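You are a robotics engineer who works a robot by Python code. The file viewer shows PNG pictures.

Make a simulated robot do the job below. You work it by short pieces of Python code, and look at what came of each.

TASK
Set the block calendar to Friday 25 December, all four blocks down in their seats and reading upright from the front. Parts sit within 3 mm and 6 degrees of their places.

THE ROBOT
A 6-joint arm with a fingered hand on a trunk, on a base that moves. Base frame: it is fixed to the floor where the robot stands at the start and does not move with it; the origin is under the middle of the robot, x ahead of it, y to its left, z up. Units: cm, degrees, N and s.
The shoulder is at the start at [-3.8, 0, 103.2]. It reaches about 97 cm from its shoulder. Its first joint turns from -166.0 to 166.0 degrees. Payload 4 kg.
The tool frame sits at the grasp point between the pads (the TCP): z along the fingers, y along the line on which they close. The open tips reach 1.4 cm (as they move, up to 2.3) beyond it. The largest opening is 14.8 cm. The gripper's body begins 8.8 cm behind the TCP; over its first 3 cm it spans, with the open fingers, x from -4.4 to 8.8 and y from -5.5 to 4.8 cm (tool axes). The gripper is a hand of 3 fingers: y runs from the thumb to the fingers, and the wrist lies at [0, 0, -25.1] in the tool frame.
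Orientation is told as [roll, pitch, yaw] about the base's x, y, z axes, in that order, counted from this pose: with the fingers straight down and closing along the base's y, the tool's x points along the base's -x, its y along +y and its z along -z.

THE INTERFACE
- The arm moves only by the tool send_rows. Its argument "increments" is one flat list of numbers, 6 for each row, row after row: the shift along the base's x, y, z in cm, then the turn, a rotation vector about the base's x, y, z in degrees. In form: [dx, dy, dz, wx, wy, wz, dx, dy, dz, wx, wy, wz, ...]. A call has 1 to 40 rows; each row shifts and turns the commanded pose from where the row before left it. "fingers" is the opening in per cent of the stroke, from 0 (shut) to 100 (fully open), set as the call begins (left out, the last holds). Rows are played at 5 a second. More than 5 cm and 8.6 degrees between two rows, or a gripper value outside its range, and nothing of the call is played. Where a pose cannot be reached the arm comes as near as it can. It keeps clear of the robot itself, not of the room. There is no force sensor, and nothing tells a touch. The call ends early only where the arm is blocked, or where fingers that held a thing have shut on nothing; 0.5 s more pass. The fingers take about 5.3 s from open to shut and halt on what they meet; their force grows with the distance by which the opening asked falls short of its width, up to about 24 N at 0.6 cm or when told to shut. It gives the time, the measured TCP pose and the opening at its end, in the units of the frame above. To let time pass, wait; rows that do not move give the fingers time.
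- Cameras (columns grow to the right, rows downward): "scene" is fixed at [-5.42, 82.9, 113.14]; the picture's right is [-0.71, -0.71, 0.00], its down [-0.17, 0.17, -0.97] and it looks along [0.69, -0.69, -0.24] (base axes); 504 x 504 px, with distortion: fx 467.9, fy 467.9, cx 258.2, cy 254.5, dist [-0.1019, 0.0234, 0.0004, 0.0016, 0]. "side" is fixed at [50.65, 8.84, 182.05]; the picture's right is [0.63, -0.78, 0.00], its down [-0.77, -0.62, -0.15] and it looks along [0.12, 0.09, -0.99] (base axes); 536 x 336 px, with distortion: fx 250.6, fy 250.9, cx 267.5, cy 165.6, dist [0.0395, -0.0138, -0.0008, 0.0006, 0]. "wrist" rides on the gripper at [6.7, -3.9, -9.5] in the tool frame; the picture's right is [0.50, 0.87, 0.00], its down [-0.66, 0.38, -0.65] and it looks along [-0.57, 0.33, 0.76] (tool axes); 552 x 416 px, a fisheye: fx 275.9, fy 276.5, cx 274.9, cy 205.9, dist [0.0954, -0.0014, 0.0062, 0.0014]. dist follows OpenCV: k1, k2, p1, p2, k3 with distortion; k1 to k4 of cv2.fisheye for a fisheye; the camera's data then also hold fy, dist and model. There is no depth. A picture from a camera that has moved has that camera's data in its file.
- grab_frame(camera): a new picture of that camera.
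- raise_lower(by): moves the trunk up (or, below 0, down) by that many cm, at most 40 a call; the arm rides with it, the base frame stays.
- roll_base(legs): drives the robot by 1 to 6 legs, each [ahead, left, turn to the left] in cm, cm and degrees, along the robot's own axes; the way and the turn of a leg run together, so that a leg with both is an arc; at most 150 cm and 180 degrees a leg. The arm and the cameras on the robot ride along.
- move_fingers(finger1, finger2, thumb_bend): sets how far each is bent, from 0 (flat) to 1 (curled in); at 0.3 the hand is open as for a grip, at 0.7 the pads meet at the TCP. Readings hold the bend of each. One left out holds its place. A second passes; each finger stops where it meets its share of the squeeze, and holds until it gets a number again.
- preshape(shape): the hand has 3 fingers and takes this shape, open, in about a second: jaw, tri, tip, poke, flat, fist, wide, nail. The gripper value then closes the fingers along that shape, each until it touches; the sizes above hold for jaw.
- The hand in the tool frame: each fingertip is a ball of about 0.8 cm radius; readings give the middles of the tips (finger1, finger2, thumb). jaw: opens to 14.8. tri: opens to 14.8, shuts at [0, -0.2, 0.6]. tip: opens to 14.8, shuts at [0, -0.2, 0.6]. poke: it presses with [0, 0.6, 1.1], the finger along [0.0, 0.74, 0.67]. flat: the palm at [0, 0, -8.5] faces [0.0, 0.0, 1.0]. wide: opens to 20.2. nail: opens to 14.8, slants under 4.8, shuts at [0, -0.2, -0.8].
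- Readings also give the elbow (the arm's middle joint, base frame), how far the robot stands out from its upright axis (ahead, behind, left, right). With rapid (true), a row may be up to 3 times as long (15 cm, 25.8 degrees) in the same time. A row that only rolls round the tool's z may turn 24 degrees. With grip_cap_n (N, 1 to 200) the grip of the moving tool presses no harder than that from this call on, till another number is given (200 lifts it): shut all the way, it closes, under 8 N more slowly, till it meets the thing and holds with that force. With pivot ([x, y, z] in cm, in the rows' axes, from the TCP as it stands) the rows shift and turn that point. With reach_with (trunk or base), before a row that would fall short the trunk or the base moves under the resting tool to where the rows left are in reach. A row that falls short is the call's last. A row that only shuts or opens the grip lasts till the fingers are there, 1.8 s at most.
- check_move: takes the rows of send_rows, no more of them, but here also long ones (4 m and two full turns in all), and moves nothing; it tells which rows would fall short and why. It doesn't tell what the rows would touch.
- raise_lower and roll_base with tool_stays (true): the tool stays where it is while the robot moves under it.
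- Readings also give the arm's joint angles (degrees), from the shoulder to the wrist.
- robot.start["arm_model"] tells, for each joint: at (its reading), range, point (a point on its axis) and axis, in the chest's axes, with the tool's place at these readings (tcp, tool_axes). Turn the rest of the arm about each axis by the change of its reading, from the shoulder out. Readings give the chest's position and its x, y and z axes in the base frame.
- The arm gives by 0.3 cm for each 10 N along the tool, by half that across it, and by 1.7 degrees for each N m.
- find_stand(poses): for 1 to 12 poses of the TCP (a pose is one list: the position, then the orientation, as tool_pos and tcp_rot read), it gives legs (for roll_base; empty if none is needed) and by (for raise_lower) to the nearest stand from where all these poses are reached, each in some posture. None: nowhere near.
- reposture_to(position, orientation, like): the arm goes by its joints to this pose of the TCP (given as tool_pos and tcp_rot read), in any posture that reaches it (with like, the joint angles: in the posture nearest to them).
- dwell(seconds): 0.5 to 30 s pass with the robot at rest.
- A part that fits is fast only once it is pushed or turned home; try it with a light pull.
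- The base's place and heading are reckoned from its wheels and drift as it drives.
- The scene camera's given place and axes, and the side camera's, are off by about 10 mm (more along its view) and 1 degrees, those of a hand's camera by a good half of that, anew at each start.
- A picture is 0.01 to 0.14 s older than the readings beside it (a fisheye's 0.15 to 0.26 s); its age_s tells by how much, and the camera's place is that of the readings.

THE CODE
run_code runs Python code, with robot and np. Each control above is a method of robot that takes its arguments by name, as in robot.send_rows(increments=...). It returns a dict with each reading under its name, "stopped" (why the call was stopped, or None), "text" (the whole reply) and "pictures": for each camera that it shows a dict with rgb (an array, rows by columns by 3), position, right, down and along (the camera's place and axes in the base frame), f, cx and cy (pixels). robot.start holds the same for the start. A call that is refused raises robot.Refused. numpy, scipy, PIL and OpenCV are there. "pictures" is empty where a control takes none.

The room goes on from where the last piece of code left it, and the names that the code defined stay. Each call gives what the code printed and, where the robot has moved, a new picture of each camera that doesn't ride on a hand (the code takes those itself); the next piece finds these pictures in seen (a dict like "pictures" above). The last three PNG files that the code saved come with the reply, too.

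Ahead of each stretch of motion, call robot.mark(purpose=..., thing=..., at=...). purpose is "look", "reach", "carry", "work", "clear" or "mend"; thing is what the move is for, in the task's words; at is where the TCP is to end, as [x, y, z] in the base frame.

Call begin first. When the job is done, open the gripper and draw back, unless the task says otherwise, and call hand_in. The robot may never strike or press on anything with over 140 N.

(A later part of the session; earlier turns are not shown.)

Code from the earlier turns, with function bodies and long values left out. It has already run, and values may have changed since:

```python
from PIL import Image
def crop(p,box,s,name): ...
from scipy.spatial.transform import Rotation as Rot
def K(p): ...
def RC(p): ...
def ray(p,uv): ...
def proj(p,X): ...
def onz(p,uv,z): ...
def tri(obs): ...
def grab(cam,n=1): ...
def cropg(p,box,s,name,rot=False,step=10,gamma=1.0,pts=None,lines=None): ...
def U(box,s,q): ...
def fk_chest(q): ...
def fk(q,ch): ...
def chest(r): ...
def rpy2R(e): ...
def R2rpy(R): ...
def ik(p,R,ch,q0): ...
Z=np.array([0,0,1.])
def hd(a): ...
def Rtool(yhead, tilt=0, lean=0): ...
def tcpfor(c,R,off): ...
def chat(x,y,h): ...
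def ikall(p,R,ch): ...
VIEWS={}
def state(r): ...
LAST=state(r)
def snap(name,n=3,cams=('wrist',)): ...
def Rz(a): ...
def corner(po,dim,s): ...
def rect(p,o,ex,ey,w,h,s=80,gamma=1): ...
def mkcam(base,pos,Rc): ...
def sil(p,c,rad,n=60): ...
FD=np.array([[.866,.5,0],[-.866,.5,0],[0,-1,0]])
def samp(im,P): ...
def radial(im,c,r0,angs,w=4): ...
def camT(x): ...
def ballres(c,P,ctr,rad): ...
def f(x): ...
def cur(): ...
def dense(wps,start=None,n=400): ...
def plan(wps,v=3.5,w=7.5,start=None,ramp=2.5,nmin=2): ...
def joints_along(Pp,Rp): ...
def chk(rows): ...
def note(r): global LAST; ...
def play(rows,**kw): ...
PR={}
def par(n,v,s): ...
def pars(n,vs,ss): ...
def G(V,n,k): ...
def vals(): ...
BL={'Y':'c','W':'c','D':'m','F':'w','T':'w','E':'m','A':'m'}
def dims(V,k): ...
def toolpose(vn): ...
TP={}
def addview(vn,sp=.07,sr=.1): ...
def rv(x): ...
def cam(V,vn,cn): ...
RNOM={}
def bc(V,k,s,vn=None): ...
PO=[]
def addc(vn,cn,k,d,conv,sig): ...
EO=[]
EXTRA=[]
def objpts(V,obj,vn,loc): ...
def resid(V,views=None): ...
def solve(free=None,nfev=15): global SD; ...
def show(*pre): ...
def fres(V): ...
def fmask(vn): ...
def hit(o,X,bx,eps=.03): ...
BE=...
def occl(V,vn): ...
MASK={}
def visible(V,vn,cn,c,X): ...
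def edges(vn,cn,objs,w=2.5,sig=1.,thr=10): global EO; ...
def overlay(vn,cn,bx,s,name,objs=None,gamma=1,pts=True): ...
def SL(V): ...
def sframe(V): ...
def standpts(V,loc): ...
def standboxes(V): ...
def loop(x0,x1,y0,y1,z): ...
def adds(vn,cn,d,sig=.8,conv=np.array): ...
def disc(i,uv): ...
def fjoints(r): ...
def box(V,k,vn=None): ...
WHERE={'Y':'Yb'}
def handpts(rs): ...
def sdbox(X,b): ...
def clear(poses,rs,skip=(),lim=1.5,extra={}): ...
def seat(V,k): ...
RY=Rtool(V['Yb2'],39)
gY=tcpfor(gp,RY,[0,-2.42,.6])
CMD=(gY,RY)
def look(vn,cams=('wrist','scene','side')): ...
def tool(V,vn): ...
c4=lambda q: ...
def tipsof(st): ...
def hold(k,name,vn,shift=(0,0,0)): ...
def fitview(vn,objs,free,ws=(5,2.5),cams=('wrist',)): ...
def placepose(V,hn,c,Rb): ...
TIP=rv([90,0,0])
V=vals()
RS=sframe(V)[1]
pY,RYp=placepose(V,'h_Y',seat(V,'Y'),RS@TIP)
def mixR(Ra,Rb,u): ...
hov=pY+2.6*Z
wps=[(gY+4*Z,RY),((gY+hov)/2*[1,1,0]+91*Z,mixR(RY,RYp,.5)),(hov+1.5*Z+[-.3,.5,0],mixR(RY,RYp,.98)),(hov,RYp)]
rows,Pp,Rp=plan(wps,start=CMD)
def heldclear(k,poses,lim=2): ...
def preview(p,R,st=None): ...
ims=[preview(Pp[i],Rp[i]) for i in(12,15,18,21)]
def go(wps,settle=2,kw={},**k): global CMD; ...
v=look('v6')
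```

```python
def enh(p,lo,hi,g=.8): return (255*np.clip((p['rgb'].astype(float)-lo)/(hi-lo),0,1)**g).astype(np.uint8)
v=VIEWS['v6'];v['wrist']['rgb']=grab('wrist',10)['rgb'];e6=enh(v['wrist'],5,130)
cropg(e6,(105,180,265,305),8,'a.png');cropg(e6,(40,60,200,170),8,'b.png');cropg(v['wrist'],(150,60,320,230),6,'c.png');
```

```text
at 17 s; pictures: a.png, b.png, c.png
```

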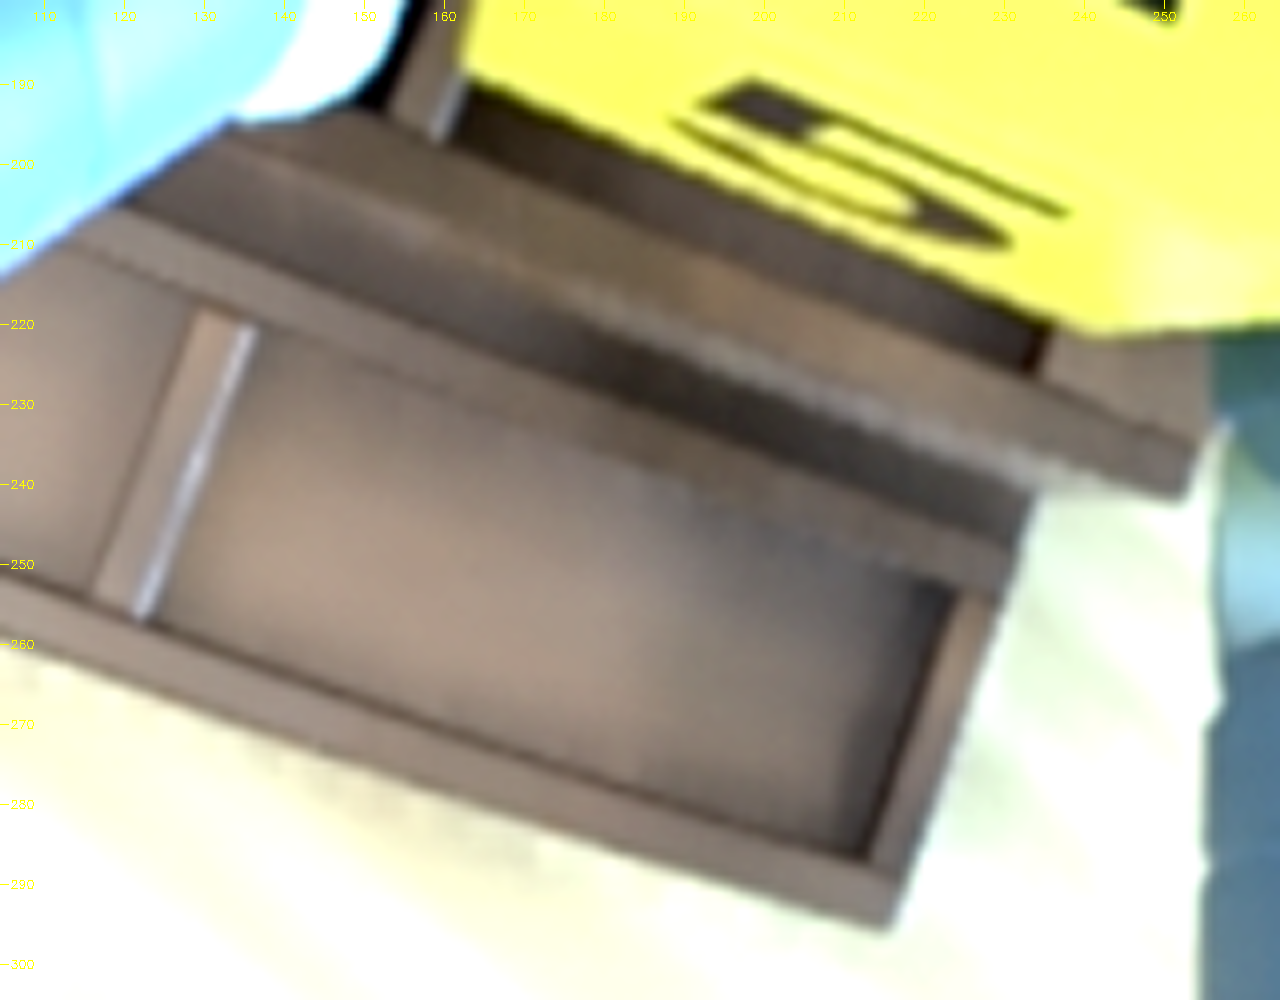

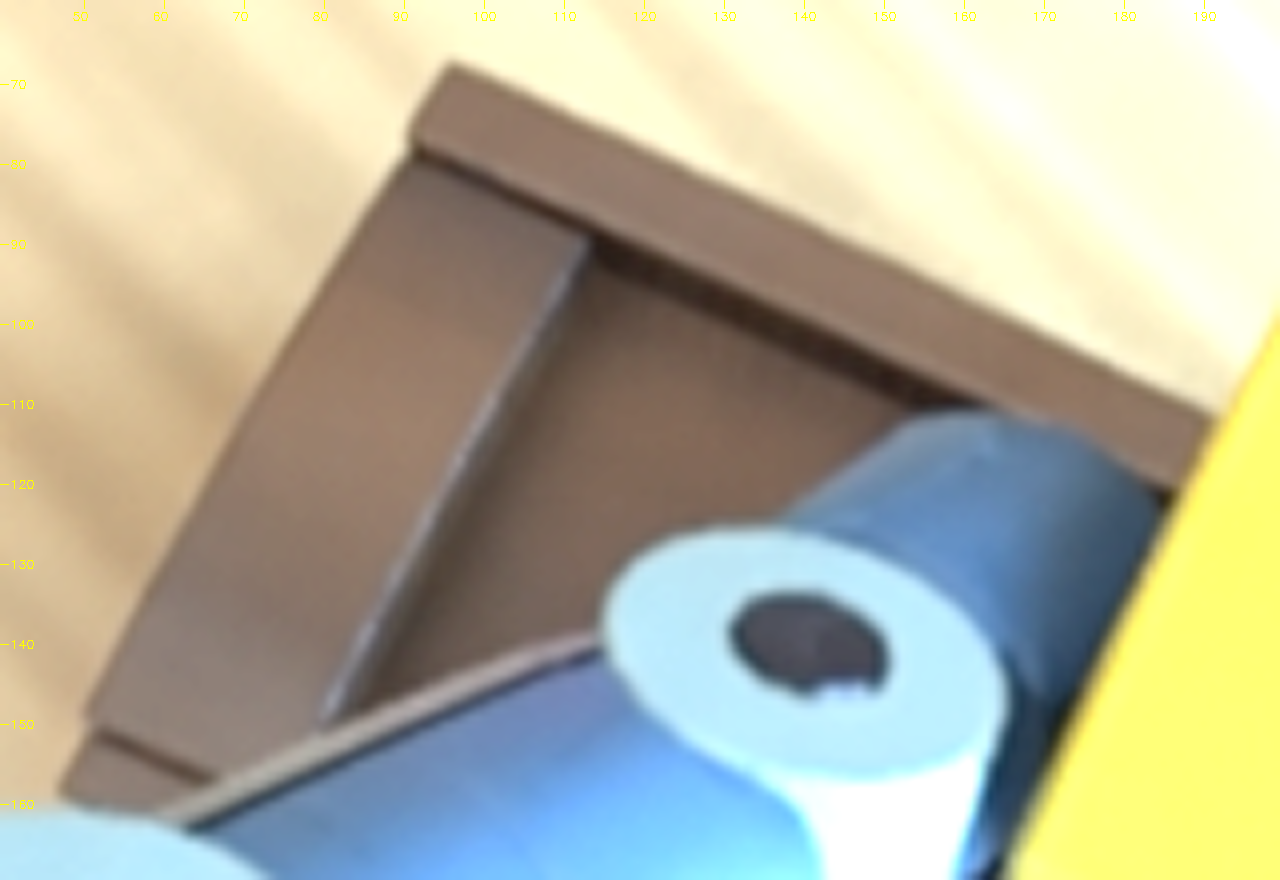

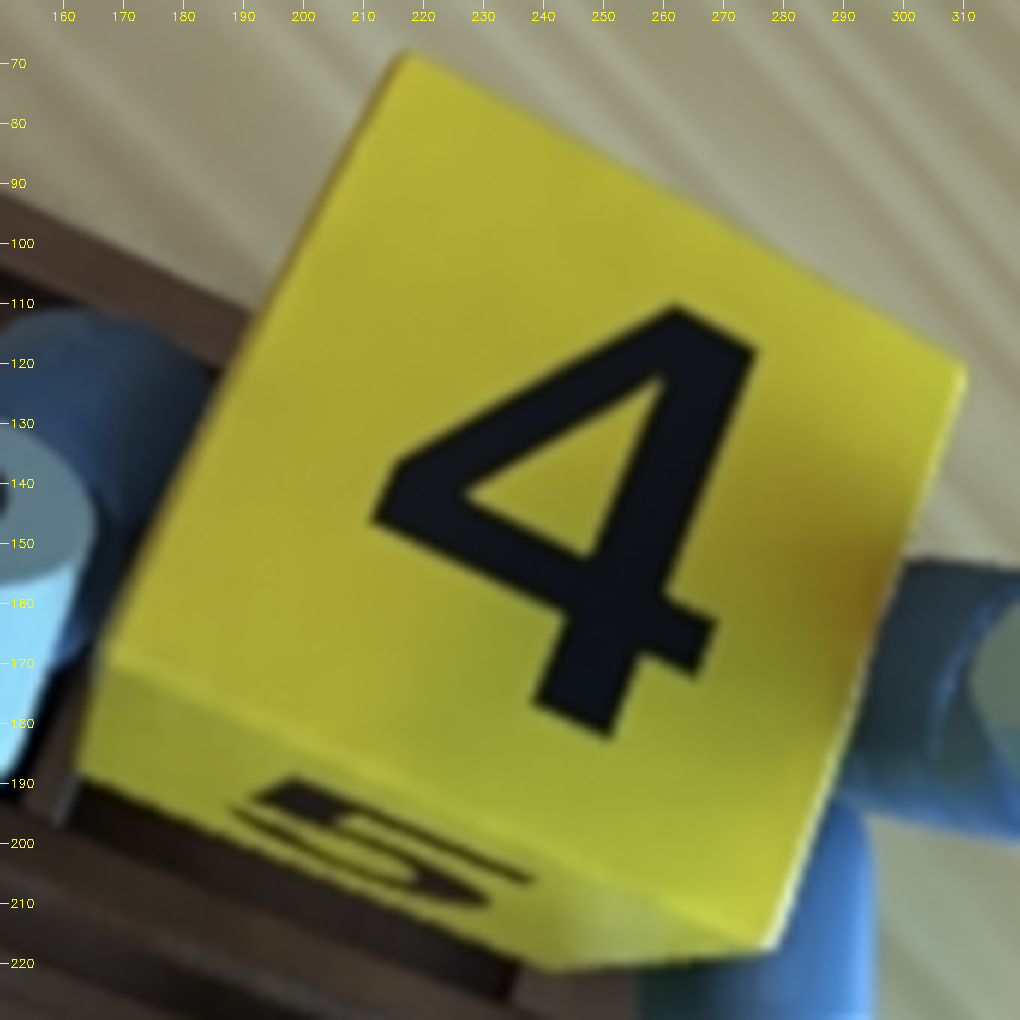

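```python
adds('v6','wrist',{(9,0,2):(890,937),(9,4,4):(1186,503),(9,3,2):(1020,556),(8,2,2):(953,588),(8,1,2):(866,860),(3,2,2):(199,305),(3,1,2):(87,597),(4,2,2):(259,326),(4,1,2):(146,622),(5,5,4):(384,118),(6,5,4):(446,143),(7,5,4):(1033,377),(9,4,1):(1040,487)},.5,lambda q:U((105,180),8,q))
PO.pop()
adds('v6','wrist',{(0,7,4):(450,58),(2,6,4):(594,232),(0,4,4):(55,793),(2,6,3):(600,270)},.6,lambda q:U((40,60),8,q))
addc('v6','wrist','Y',{(-1,1,-1):(402,43),(1,1,-1):(972,368),(1,1,1):(777,952),(-1,1,1):(98,655),(-1,-1,1):(74,772),(1,-1,1):(553,973)},lambda q:U((150,60),6,q),.6)
EO=[e for e in EO if not(e[0]=='v5' and e[2]=='Y')];PO[:]=[o for o in PO if o[0]!='v5']
par('cl',.3,.2)
def sres(V):
    x=G(V,'sx',8);y=G(V,'sy',7);z=G(V,'sz',4)
    return np.r_[x[1]+x[6],x[4]+x[5],x[0]+x[7],np.array([x[6]-x[5]-V['a'],y[5]-y[4]-V['a'],x[7]-x[3]-V['Lm'],x[2]-x[0]-V['Lw'],y[1]-y[0]-V['s']])-V['cl'],(z[1]-z[0]-z[3]+z[2])*.3]/.03
EXTRA[:]=[fres,sres]
solve(nfev=25)
edges('v6','wrist',['Y'],2,sig=.7);edges('v6','wrist',['S'],1.5,thr=8);edges('v6','scene',['Y'],1.2)
solve(nfev=25)
show('wc','zb','zt','a','s','Lm','Lw','cl','S','SW','sx','sy','sz','h_Y','n_v6','n_v4')
def rel(k,vn,nom=np.eye(3)):
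    V=vals();c,Rb,d=box(V,k,vn);RS=sframe(V)[1];print(k,'from seat',RS.T@(c-seat(V,k)),'turn',np.degrees(Rot.from_matrix(RS.T@Rb@nom.T).as_rotvec()))
rel('Y','v6',TIP)
overlay('v6','wrist',(40,55,320,305),4,'c.png',gamma=.6);
```

```text
rms 0.434 1570
rms 0.436 1708
wc [-0.59  0.37  0.65  0.59 -0.72  0.31] +- [0.05 0.04 0.11 0.09 0.11 0.06]
zb [76.81] +- [0.07]
zt [76.06] +- [0.09]
a [4.34] +- [0.02]
s [2.29] +- [0.01]
Lm [6.08] +- [0.03]
Lw [4.37] +- [0.04]
cl [0.25] +- [0.03]
S [ 77.67   9.79 -47.89] +- [0.08 0.07 0.15]
SW [6.19] +- [0.03]
sx [-5.71 -4.7  -1.08 -0.61 -0.17  0.18  4.76  5.72] +- [0.04 0.03 0.02 0.03 0.03 0.03 0.03 0.04]
sy [0.57 3.09 3.55 4.16 4.61 9.22 9.95] +- [0.03 0.03 0.03 0.03 0.03 0.04 0.04]
sz [1.56 2.06 5.03 5.56] +- [0.11 0.07 0.09 0.05]
h_Y [-0.14 -2.04  1.56  1.33  0.16  1.16] +- [0.05 0.03 0.1  0.41 0.18 0.26]
n_v6 [ 0.    0.   -0.03 -0.04 -0.01 -0.01] +- [0.06 0.06 0.06 0.1  0.1  0.09]
n_v4 [-0.01  0.01 -0.02  0.02 -0.    0.02] +- [0.04 0.05 0.04 0.09 0.08 0.09]
Y from seat [-0.13  0.04  2.6 ] turn [ 0.53 -0.51 -0.41]
at 17 s; pictures: c.png
```

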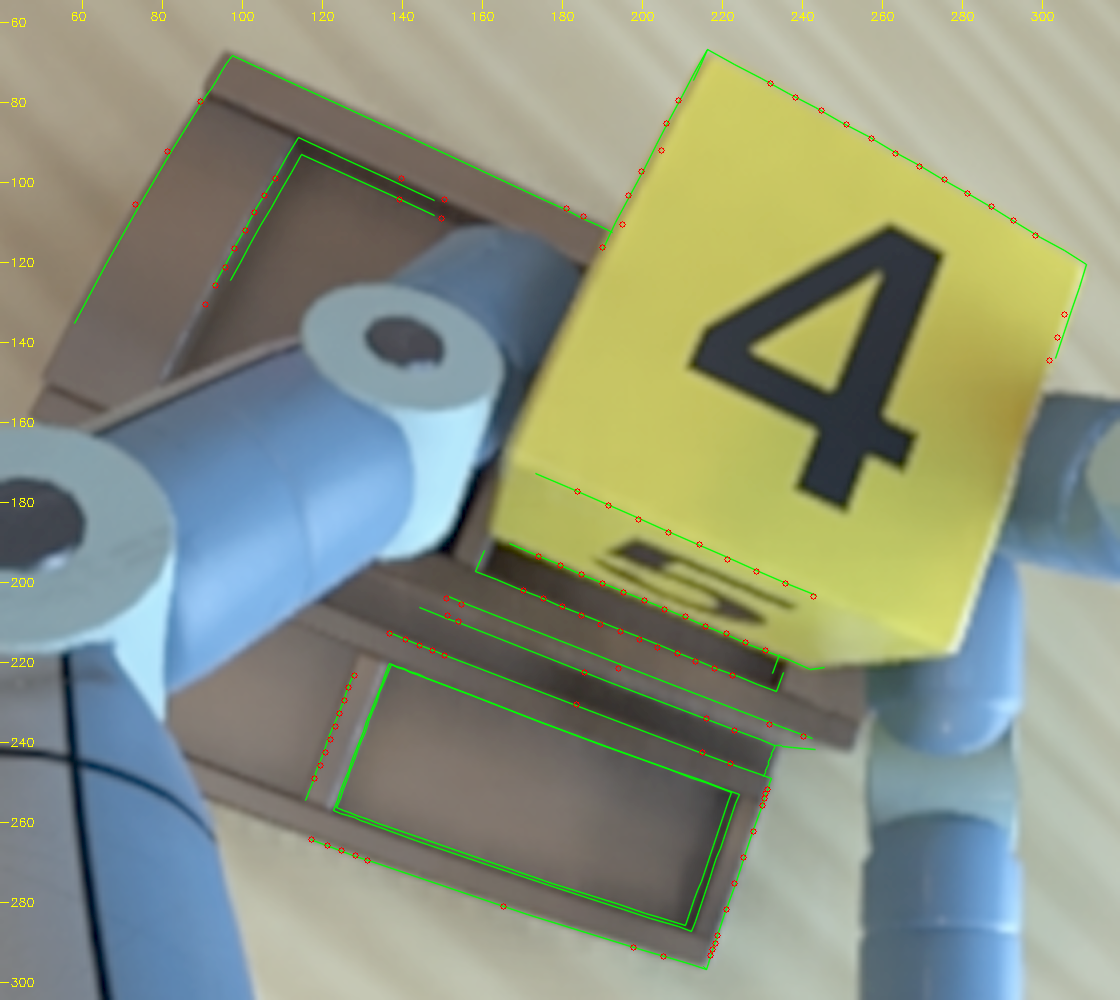

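```python
def corr(k,vn,c_t,R_t):
    # commanded pose that takes the held block from where it is seen to (c_t,R_t)
    V=vals();c,Rb,_=box(V,k,vn);p,R=tool(V,vn);dR=R_t@Rb.T
    return CMD[0]+(c_t+dR@(p-c)-p),dR@CMD[1]
V=vals();RS=sframe(V)[1]
go([corr('Y','v6',seat(V,'Y')+.78*Z,RS@TIP)],v=1.0)
v=look('v7')
fitview('v7',['S'],['n_v7'],(2.5,1.5));edges('v7','wrist',['Y'],2);show('n_v7');rel('Y','v7',TIP)
overlay('v7','wrist',(20,40,320,320),4,'c.png',gamma=.6);cropg(enh(v['wrist'],5,150),(130,160,290,270),8,'b.png');overlay('v7','scene',(160,235,235,315),12,'a.png',gamma=.7);
```

```text
{'stopped': None, 't': 17.8, 'tool_pos': [84.99, 10.17, 85.11], 'tcp_rot': [1.9, 51.2, -136.1], 'finger_gap': 4.06, 'bend': [0.68, 0.68, 0.49], 'fingertips': [[0.94, 0.69, 0.67], [-0.96, 0.71, 0.67], [0.0, -4.89, 0.57]], 'joint angles': [35.7, 43.3, 0.0, 84.2, 83.1, 47.1, -32.2], 'robot x, y, heading': [18.12, 16.12, 18.2], 'chest position': [11.66, 13.82, 103.78]}
aim [84.98 10.26 85.12] [   1.68   51.02 -136.62]
v7 [85.09 10.18 85.2 ] [   1.82   51.1  -136.2 ]
rms 0.451 1666
rms 0.452 1668
n_v7 [-0.1  -0.   -0.05  0.04  0.03 -0.11] +- [0.02 0.02 0.03 0.1  0.1  0.09]
Y from seat [ 0.13 -0.11  0.77] turn [0.06 0.11 0.17]
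at 18 s; pictures: scene, side, c.png, b.png, a.png
```

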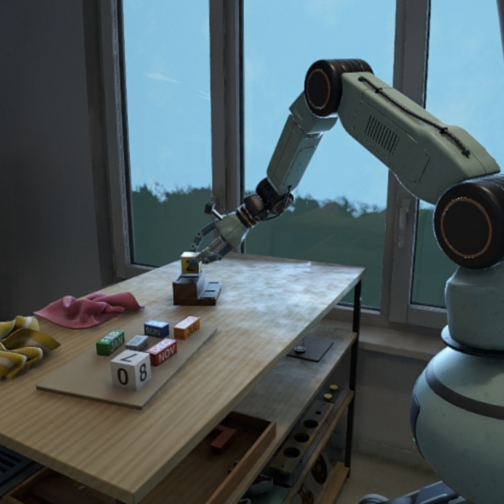

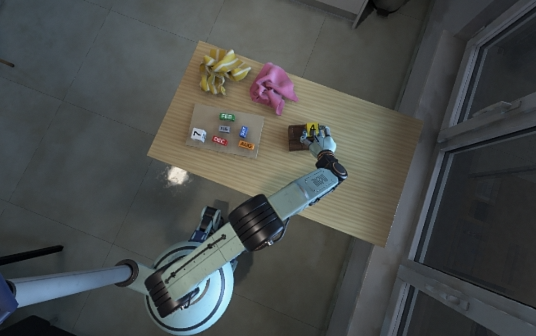

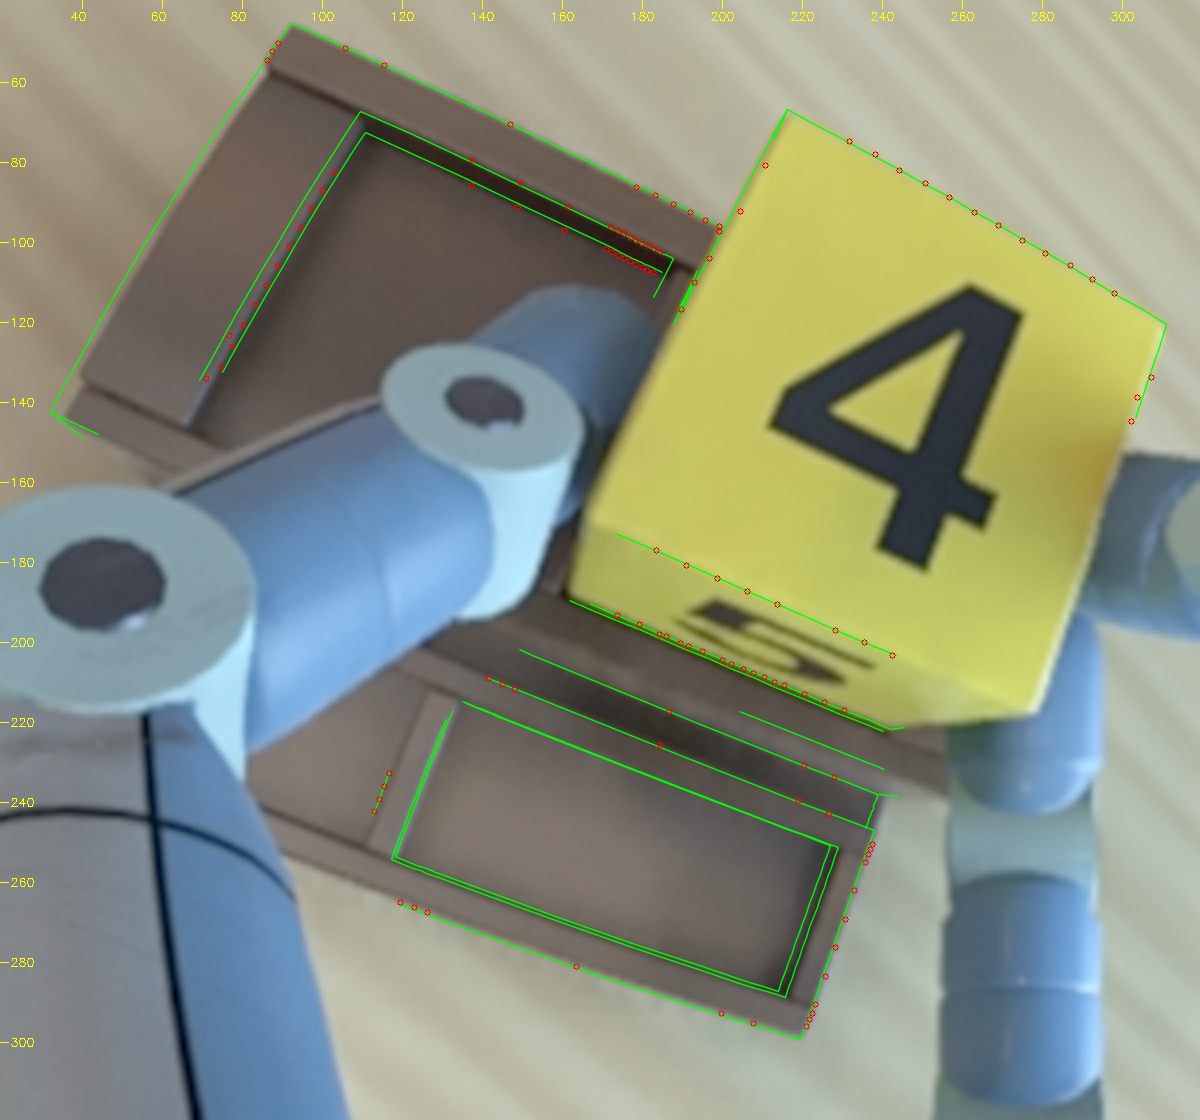

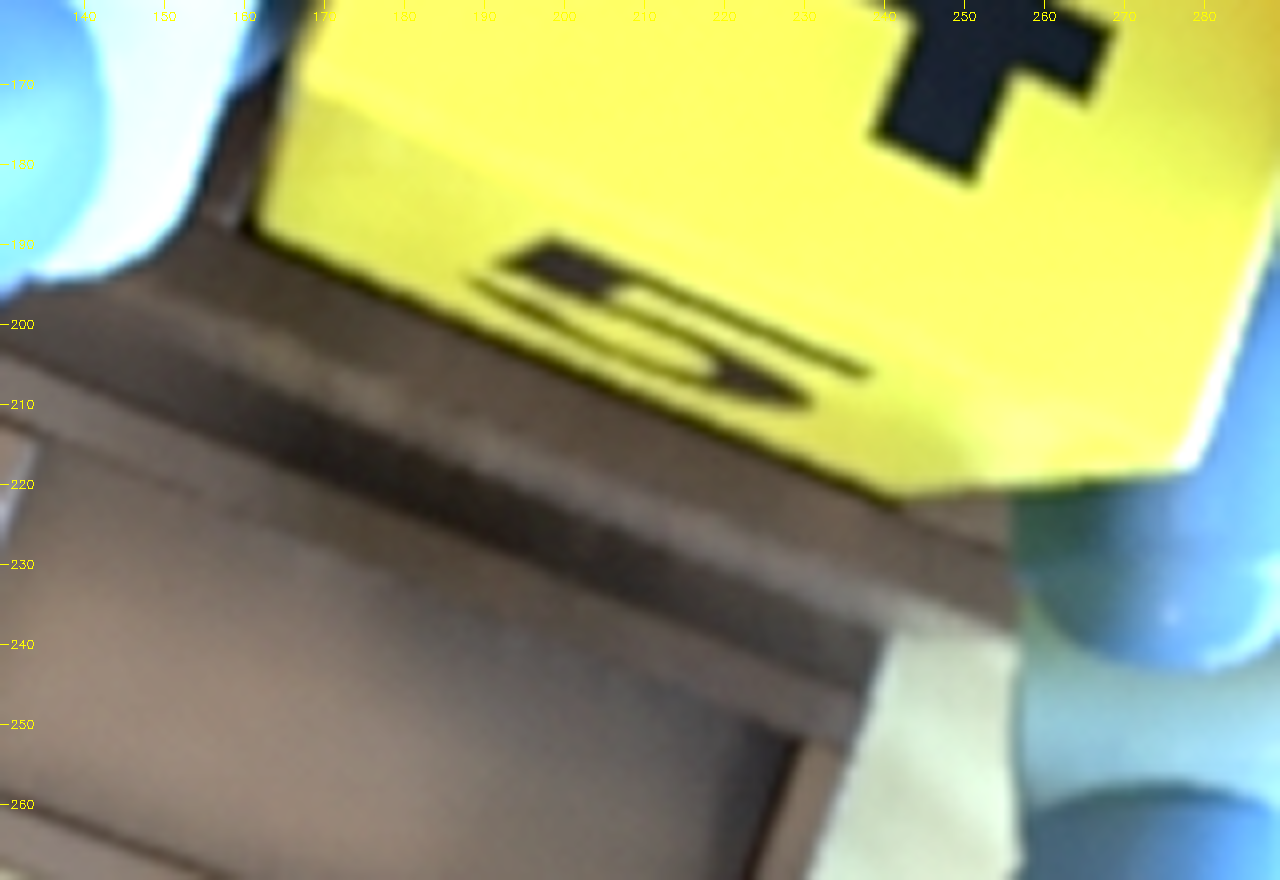

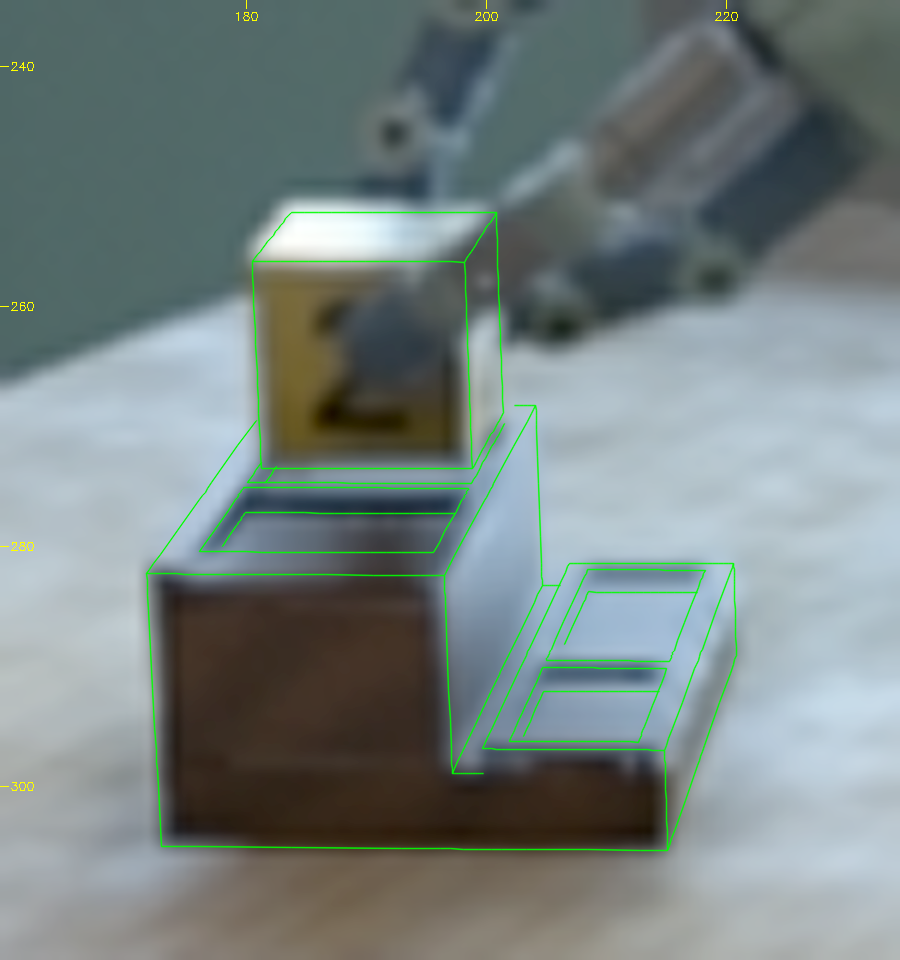

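```python
def nudge(ds,settle=2,kw={}):
    global CMD
    RS=sframe(vals())[1];rows=np.array([np.r_[RS@np.array(d,float),0,0,0] for d in ds])
    r=play(np.vstack([rows,np.zeros((settle,6))]),**kw);CMD=(CMD[0]+rows[:,:3].sum(0),CMD[1]);print('aim',CMD[0],R2rpy(CMD[1]))
nudge([(-.04,.08,-.1),(0,0,-.25),(0,0,-.25),(0,0,-.17)])
v=look('v8')
fitview('v8',['S'],['n_v8'],(2.5,1.5));show('n_v8');rel('Y','v8',TIP)
overlay('v8','wrist',(20,20,320,320),4,'c.png',gamma=.6);cropg(enh(v['wrist'],5,150),(130,160,290,270),8,'b.png');overlay('v8','scene',(160,235,235,315),12,'a.png',gamma=.7);
```

```text
{'stopped': None, 't': 19.1, 'tool_pos': [85.17, 10.14, 84.18], 'tcp_rot': [1.9, 51.2, -136.1], 'finger_gap': 4.06, 'bend': [0.68, 0.68, 0.49], 'fingertips': [[0.94, 0.69, 0.67], [-0.96, 0.71, 0.67], [0.0, -4.89, 0.57]], 'joint angles': [35.6, 44.2, 0.0, 84.0, 83.8, 46.9, -33.0], 'robot x, y, heading': [18.12, 16.12, 18.2], 'chest position': [11.66, 13.82, 103.78]}
aim [85.01 10.34 84.35] [   1.68   51.02 -136.62]
v8 [85.19 10.2  84.23] [   1.96   51.12 -136.08]
rms 0.462 1793
rms 0.465 1800
n_v8 [-0.1   0.01  0.08  0.09  0.05 -0.18] +- [0.01 0.02 0.03 0.1  0.1  0.08]
Y from seat [ 0.18 -0.01 -0.08] turn [0.1  0.06 0.11]
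at 19 s; pictures: scene, side, c.png, b.png, a.png
```

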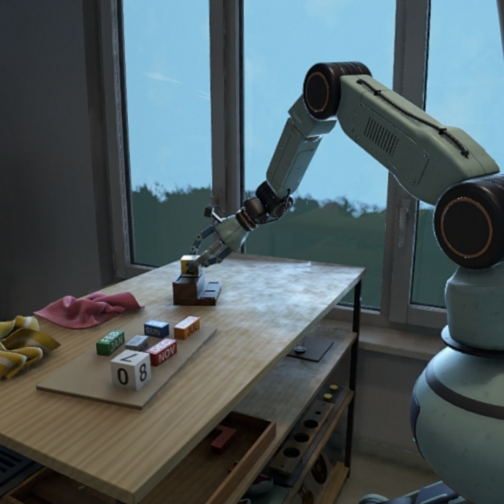

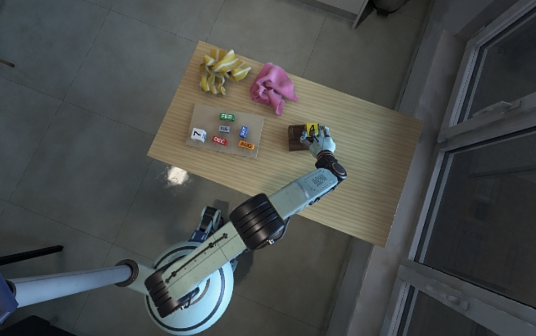

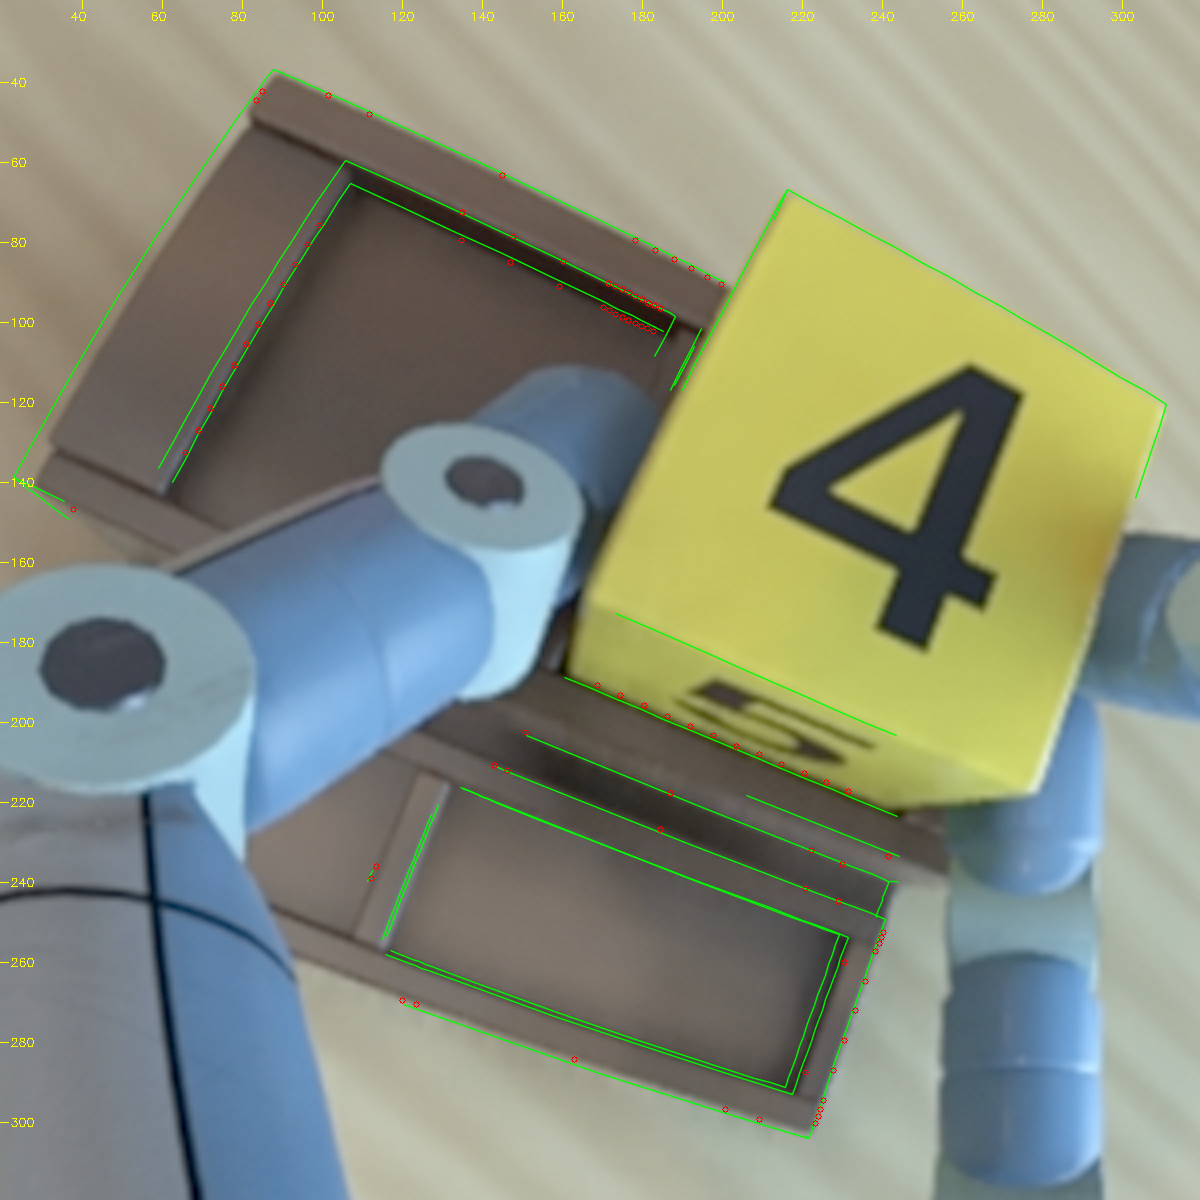

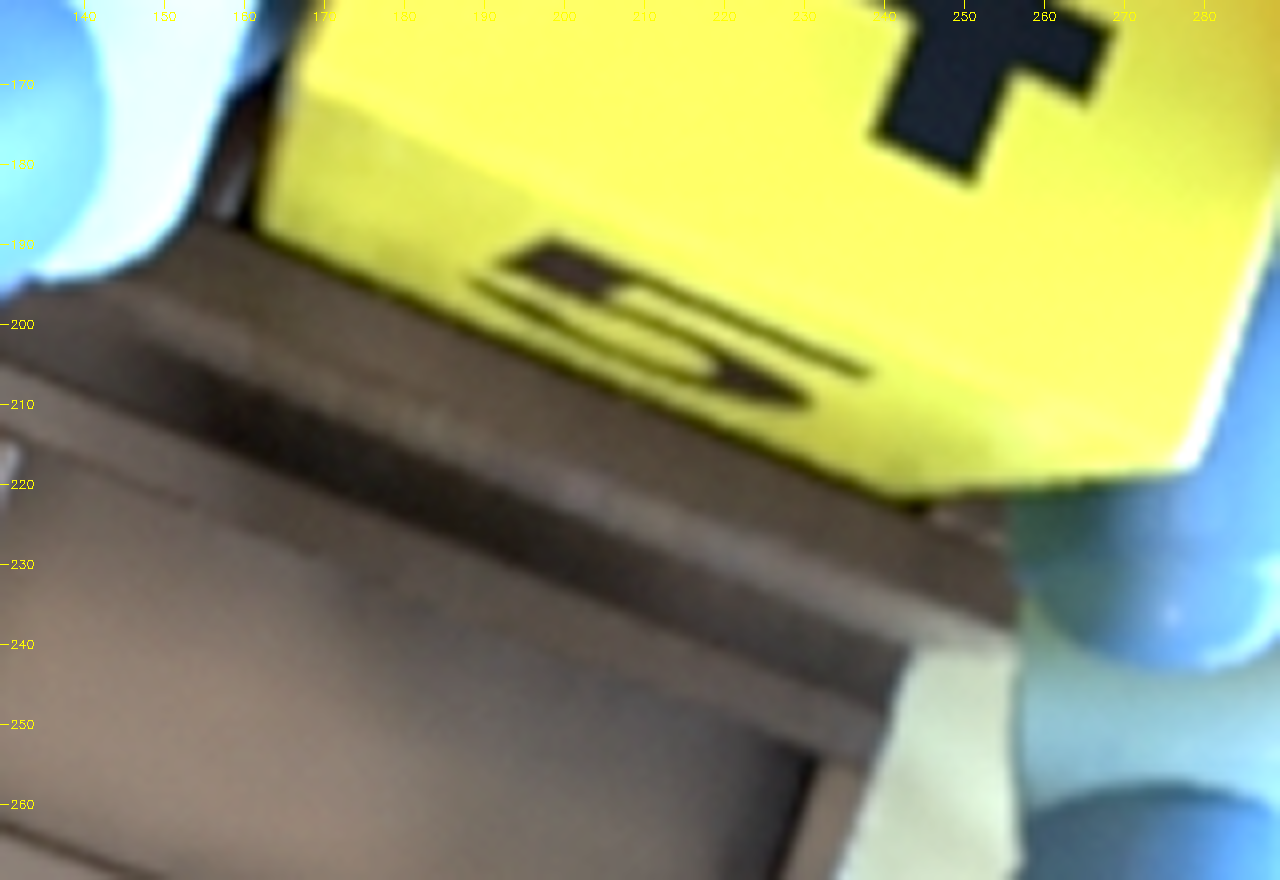

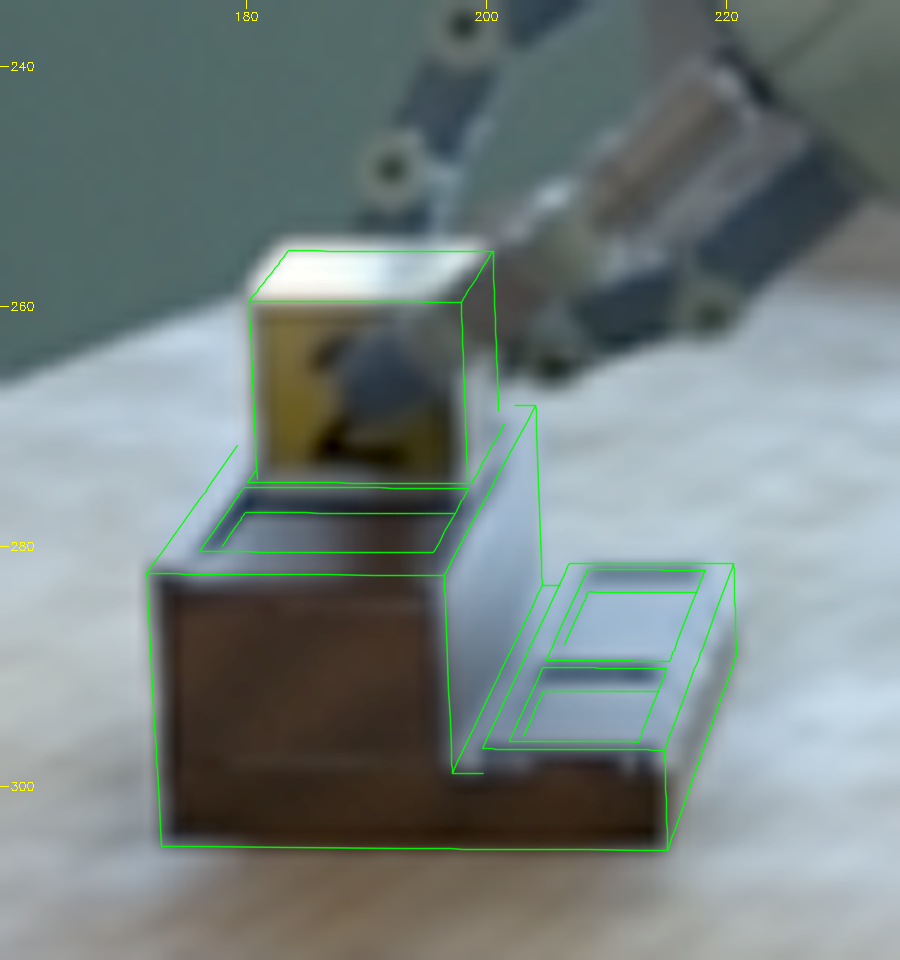

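```python
V=vals();RS=sframe(V)[1];RNOM['p_Y']=RS@TIP;pars('p_Y',np.r_[seat(V,'Y'),0,0,0],[.2,.2,.2,.1,.1,2]);WHERE['Y']='p_Y'
out1=CMD[0]+RS@[.3,-.3,.6];out2=CMD[0]+RS@[.3,-2.2,4.6]
robot.mark(purpose='clear',thing='number cube with the 5',at=list(out2))
note(robot.move_fingers(finger1=.65,finger2=.65,thumb_bend=.39))
v=look('v9');overlay('v9','wrist',(20,20,320,320),4,'c.png',gamma=.6)
cW,RbW,_=box(V,'W');RW=Rtool(V['W2']-90);gW=tcpfor(cW+.6*Z,RW,[0,-2.33,.6]);preW=tcpfor(cW+4.2*Z,RW,[0,-2.7,.6])
wps=[(out1,CMD[1]),(out2,CMD[1]),(np.r_[((out2+preW)/2)[:2],90.5],mixR(CMD[1],RW,.5)),(preW+[1,-1.2,2.2],mixR(CMD[1],RW,.97)),(preW,RW)]
rows,Pp,Rp=plan(wps,start=CMD);print(np.c_[Pp,joints_along(Pp,Rp)])
Pd,Rd=dense(wps,CMD,120);print(clear(list(zip(Pd,Rd.as_matrix())),[1.75,1.75,6.55]))
R2=Rtool(V['S2']-90);p2=tcpfor(seat(V,'W')+.6*Z,R2,[0,-2.04,.6])
ims=[preview(preW,RW),preview(gW,RW)]
RNOM['h_W']=RW.T@RbW;pars('h_W',[0,-2.04,1.2,0,0,0],[.5]*3+[5]*3);WHERE['W']='h_W';ims+=[preview(p2+4*Z+RS@[-1,0,0],R2,VIEWS['v8']['st']),preview(p2+.9*Z,R2,VIEWS['v8']['st'])];WHERE.pop('W')
Image.fromarray(np.vstack([np.hstack(ims[:2]),np.hstack(ims[2:])])).save('a.png')
```

```text
{'stopped': None, 't': 20.4, 'tool_pos': [85.16, 10.14, 84.2], 'tcp_rot': [1.9, 51.2, -136.1], 'finger_gap': 6.24, 'bend': [0.65, 0.65, 0.41], 'fingertips': [[1.34, 0.75, 0.61], [-1.37, 0.85, 0.58], [-0.02, -6.75, 0.59]], 'joint angles': [35.6, 44.2, 0.0, 84.0, 83.8, 46.9, -33.0], 'robot x, y, heading': [18.12, 16.12, 18.2], 'chest position': [11.65, 13.81, 103.78]}
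v9 [85.18 10.2  84.25] [   1.95   51.12 -136.09]
[[ 85.01  10.34  84.35  35.51  44.18   0.    84.14  83.96  46.67 -32.91   0.  ]
 [ 84.96   9.77  85.25  36.15  43.45   0.    83.93  82.75  47.28 -31.71   0.  ]
 [ 84.4    9.01  87.49  37.28  40.97   0.    84.82  80.77  48.41 -29.76   0.  ]
 [ 82.28   9.46  89.4   37.46  36.14   0.    90.16  80.    47.67 -29.48   0.  ]
 [ 80.13  12.01  89.81  34.6   31.22   0.    96.24  78.57  42.82 -27.04   0.  ]
 [ 78.17  14.74  90.06  31.03  26.97   0.   100.92  75.72  37.66 -22.22   0.  ]
 [ 76.27  17.53  90.24  26.97  23.32   0.   104.49  70.85  32.66 -14.69   0.  ]
 [ 74.4   20.34  90.36  22.52  20.28   0.   107.06  63.13  28.27  -3.76   0.  ]
 [ 72.53  23.14  90.45  17.78  17.86   0.   108.73  51.95  25.09  11.04   0.  ]
 [ 70.61  25.91  90.49  12.89  16.06   0.   109.66  38.07  23.71  28.83   0.  ]
 [ 68.61  28.63  90.46   7.98  14.87   0.   110.04  24.2   24.29  46.82   0.  ]
 [ 66.62  31.33  90.2    3.06  14.51   0.   109.77  12.68  26.49  62.67   0.  ]
 [ 64.64  34.03  89.77  -1.72  14.93   0.   108.88   4.46  29.8   75.39   0.  ]
 [ 62.67  36.7   89.18  -6.26  16.05   0.   107.44  -0.73  33.66  85.19   0.  ]
 [ 60.72  39.35  88.44 -10.48  17.78   0.   105.53  -3.62  37.66  92.73   0.  ]
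 [ 58.79  41.94  87.49 -14.31  20.07   0.   103.3   -4.88  41.41  98.61   0.  ]
 [ 56.92  44.38  86.11 -17.64  22.89   0.   101.12  -5.1   44.25 103.19   0.  ]
 [ 56.02  45.48  84.51 -19.02  25.1    0.   100.45  -5.06  44.18 105.12   0.  ]
 [ 55.79  45.73  83.78 -19.32  25.96   0.   100.4   -5.08  43.69 105.59   0.  ]]
{'Y:f1.2t': (-0.14, 0), 'Y:f2.2t': (-0.1, 0), 'Y:th.2t': (0.95, 8), 'stand:f2.2': (0.26, 0)}
at 20 s; pictures: scene, side, c.png, a.png
```

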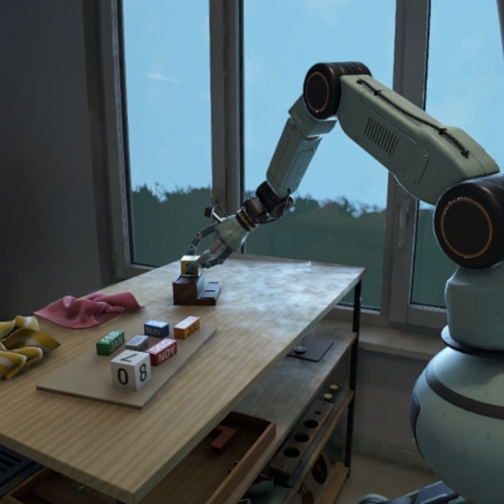

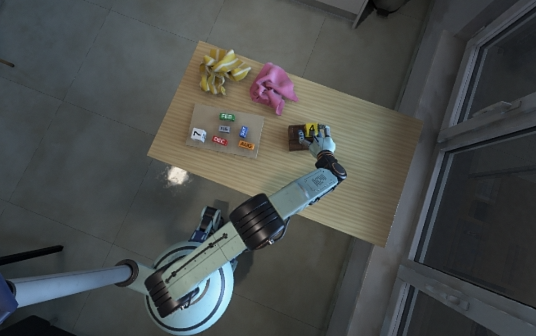

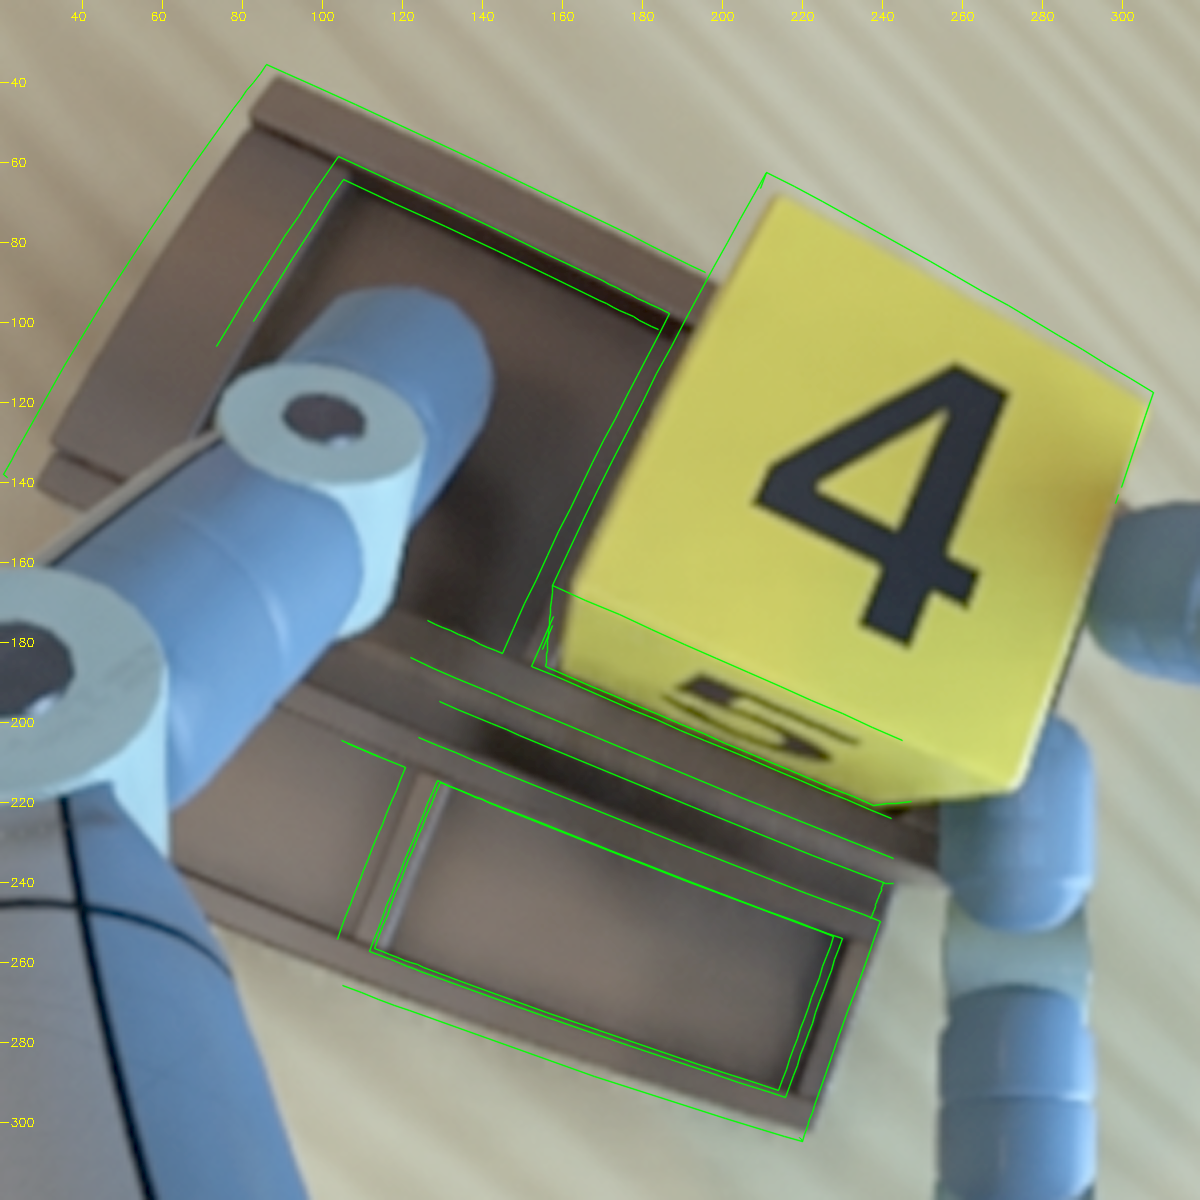

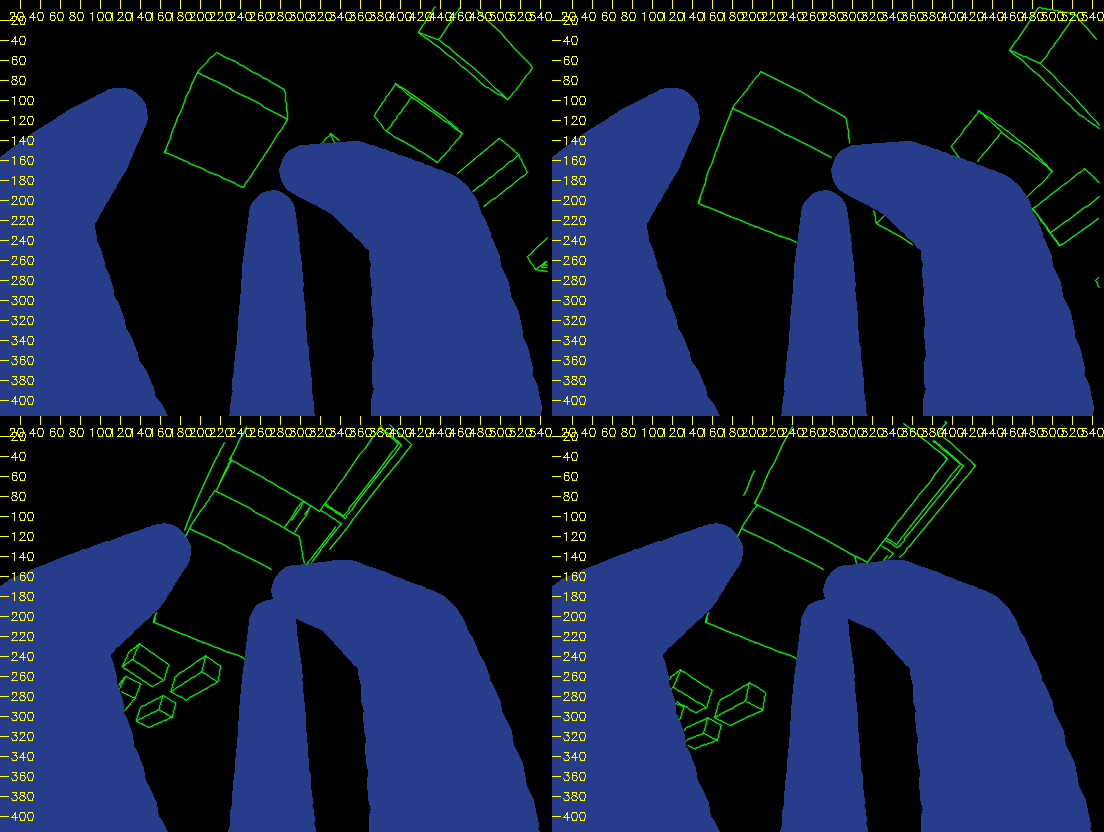

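```python
VIEWS['v9']['wrist']['rgb']=grab('wrist',8)['rgb']
robot.mark(purpose='reach',thing='number cube with the 2',at=list(gW))
go(wps)
v=look('v10');overlay('v10','wrist',(0,0,552,416),2,'c.png',gamma=.8)
e9=enh(VIEWS['v9']['wrist'],3,150,.7)
cropg(e9,(20,30,230,200),6,'a.png');cropg(e9,(90,150,300,315),6,'b.png');
```

```text
{'stopped': None, 't': 24.5, 'tool_pos': [55.97, 45.63, 83.86], 'tcp_rot': [-0.1, 0.0, -154.6], 'finger_gap': 6.3, 'bend': [0.65, 0.65, 0.41], 'fingertips': [[1.45, 0.92, 0.61], [-1.51, 0.97, 0.62], [-0.02, -6.75, 0.59]], 'joint angles': [-19.3, 25.8, 0.0, 100.4, -5.0, 43.7, 105.5], 'robot x, y, heading': [18.12, 16.12, 18.2], 'chest position': [11.66, 13.82, 103.78]}
aim [55.79 45.73 83.78] [   0.      0.   -154.66]
v10 [56.   45.56 83.92] [  -0.09    0.09 -154.66]
at 25 s; pictures: scene, side, c.png, a.png, b.png
```

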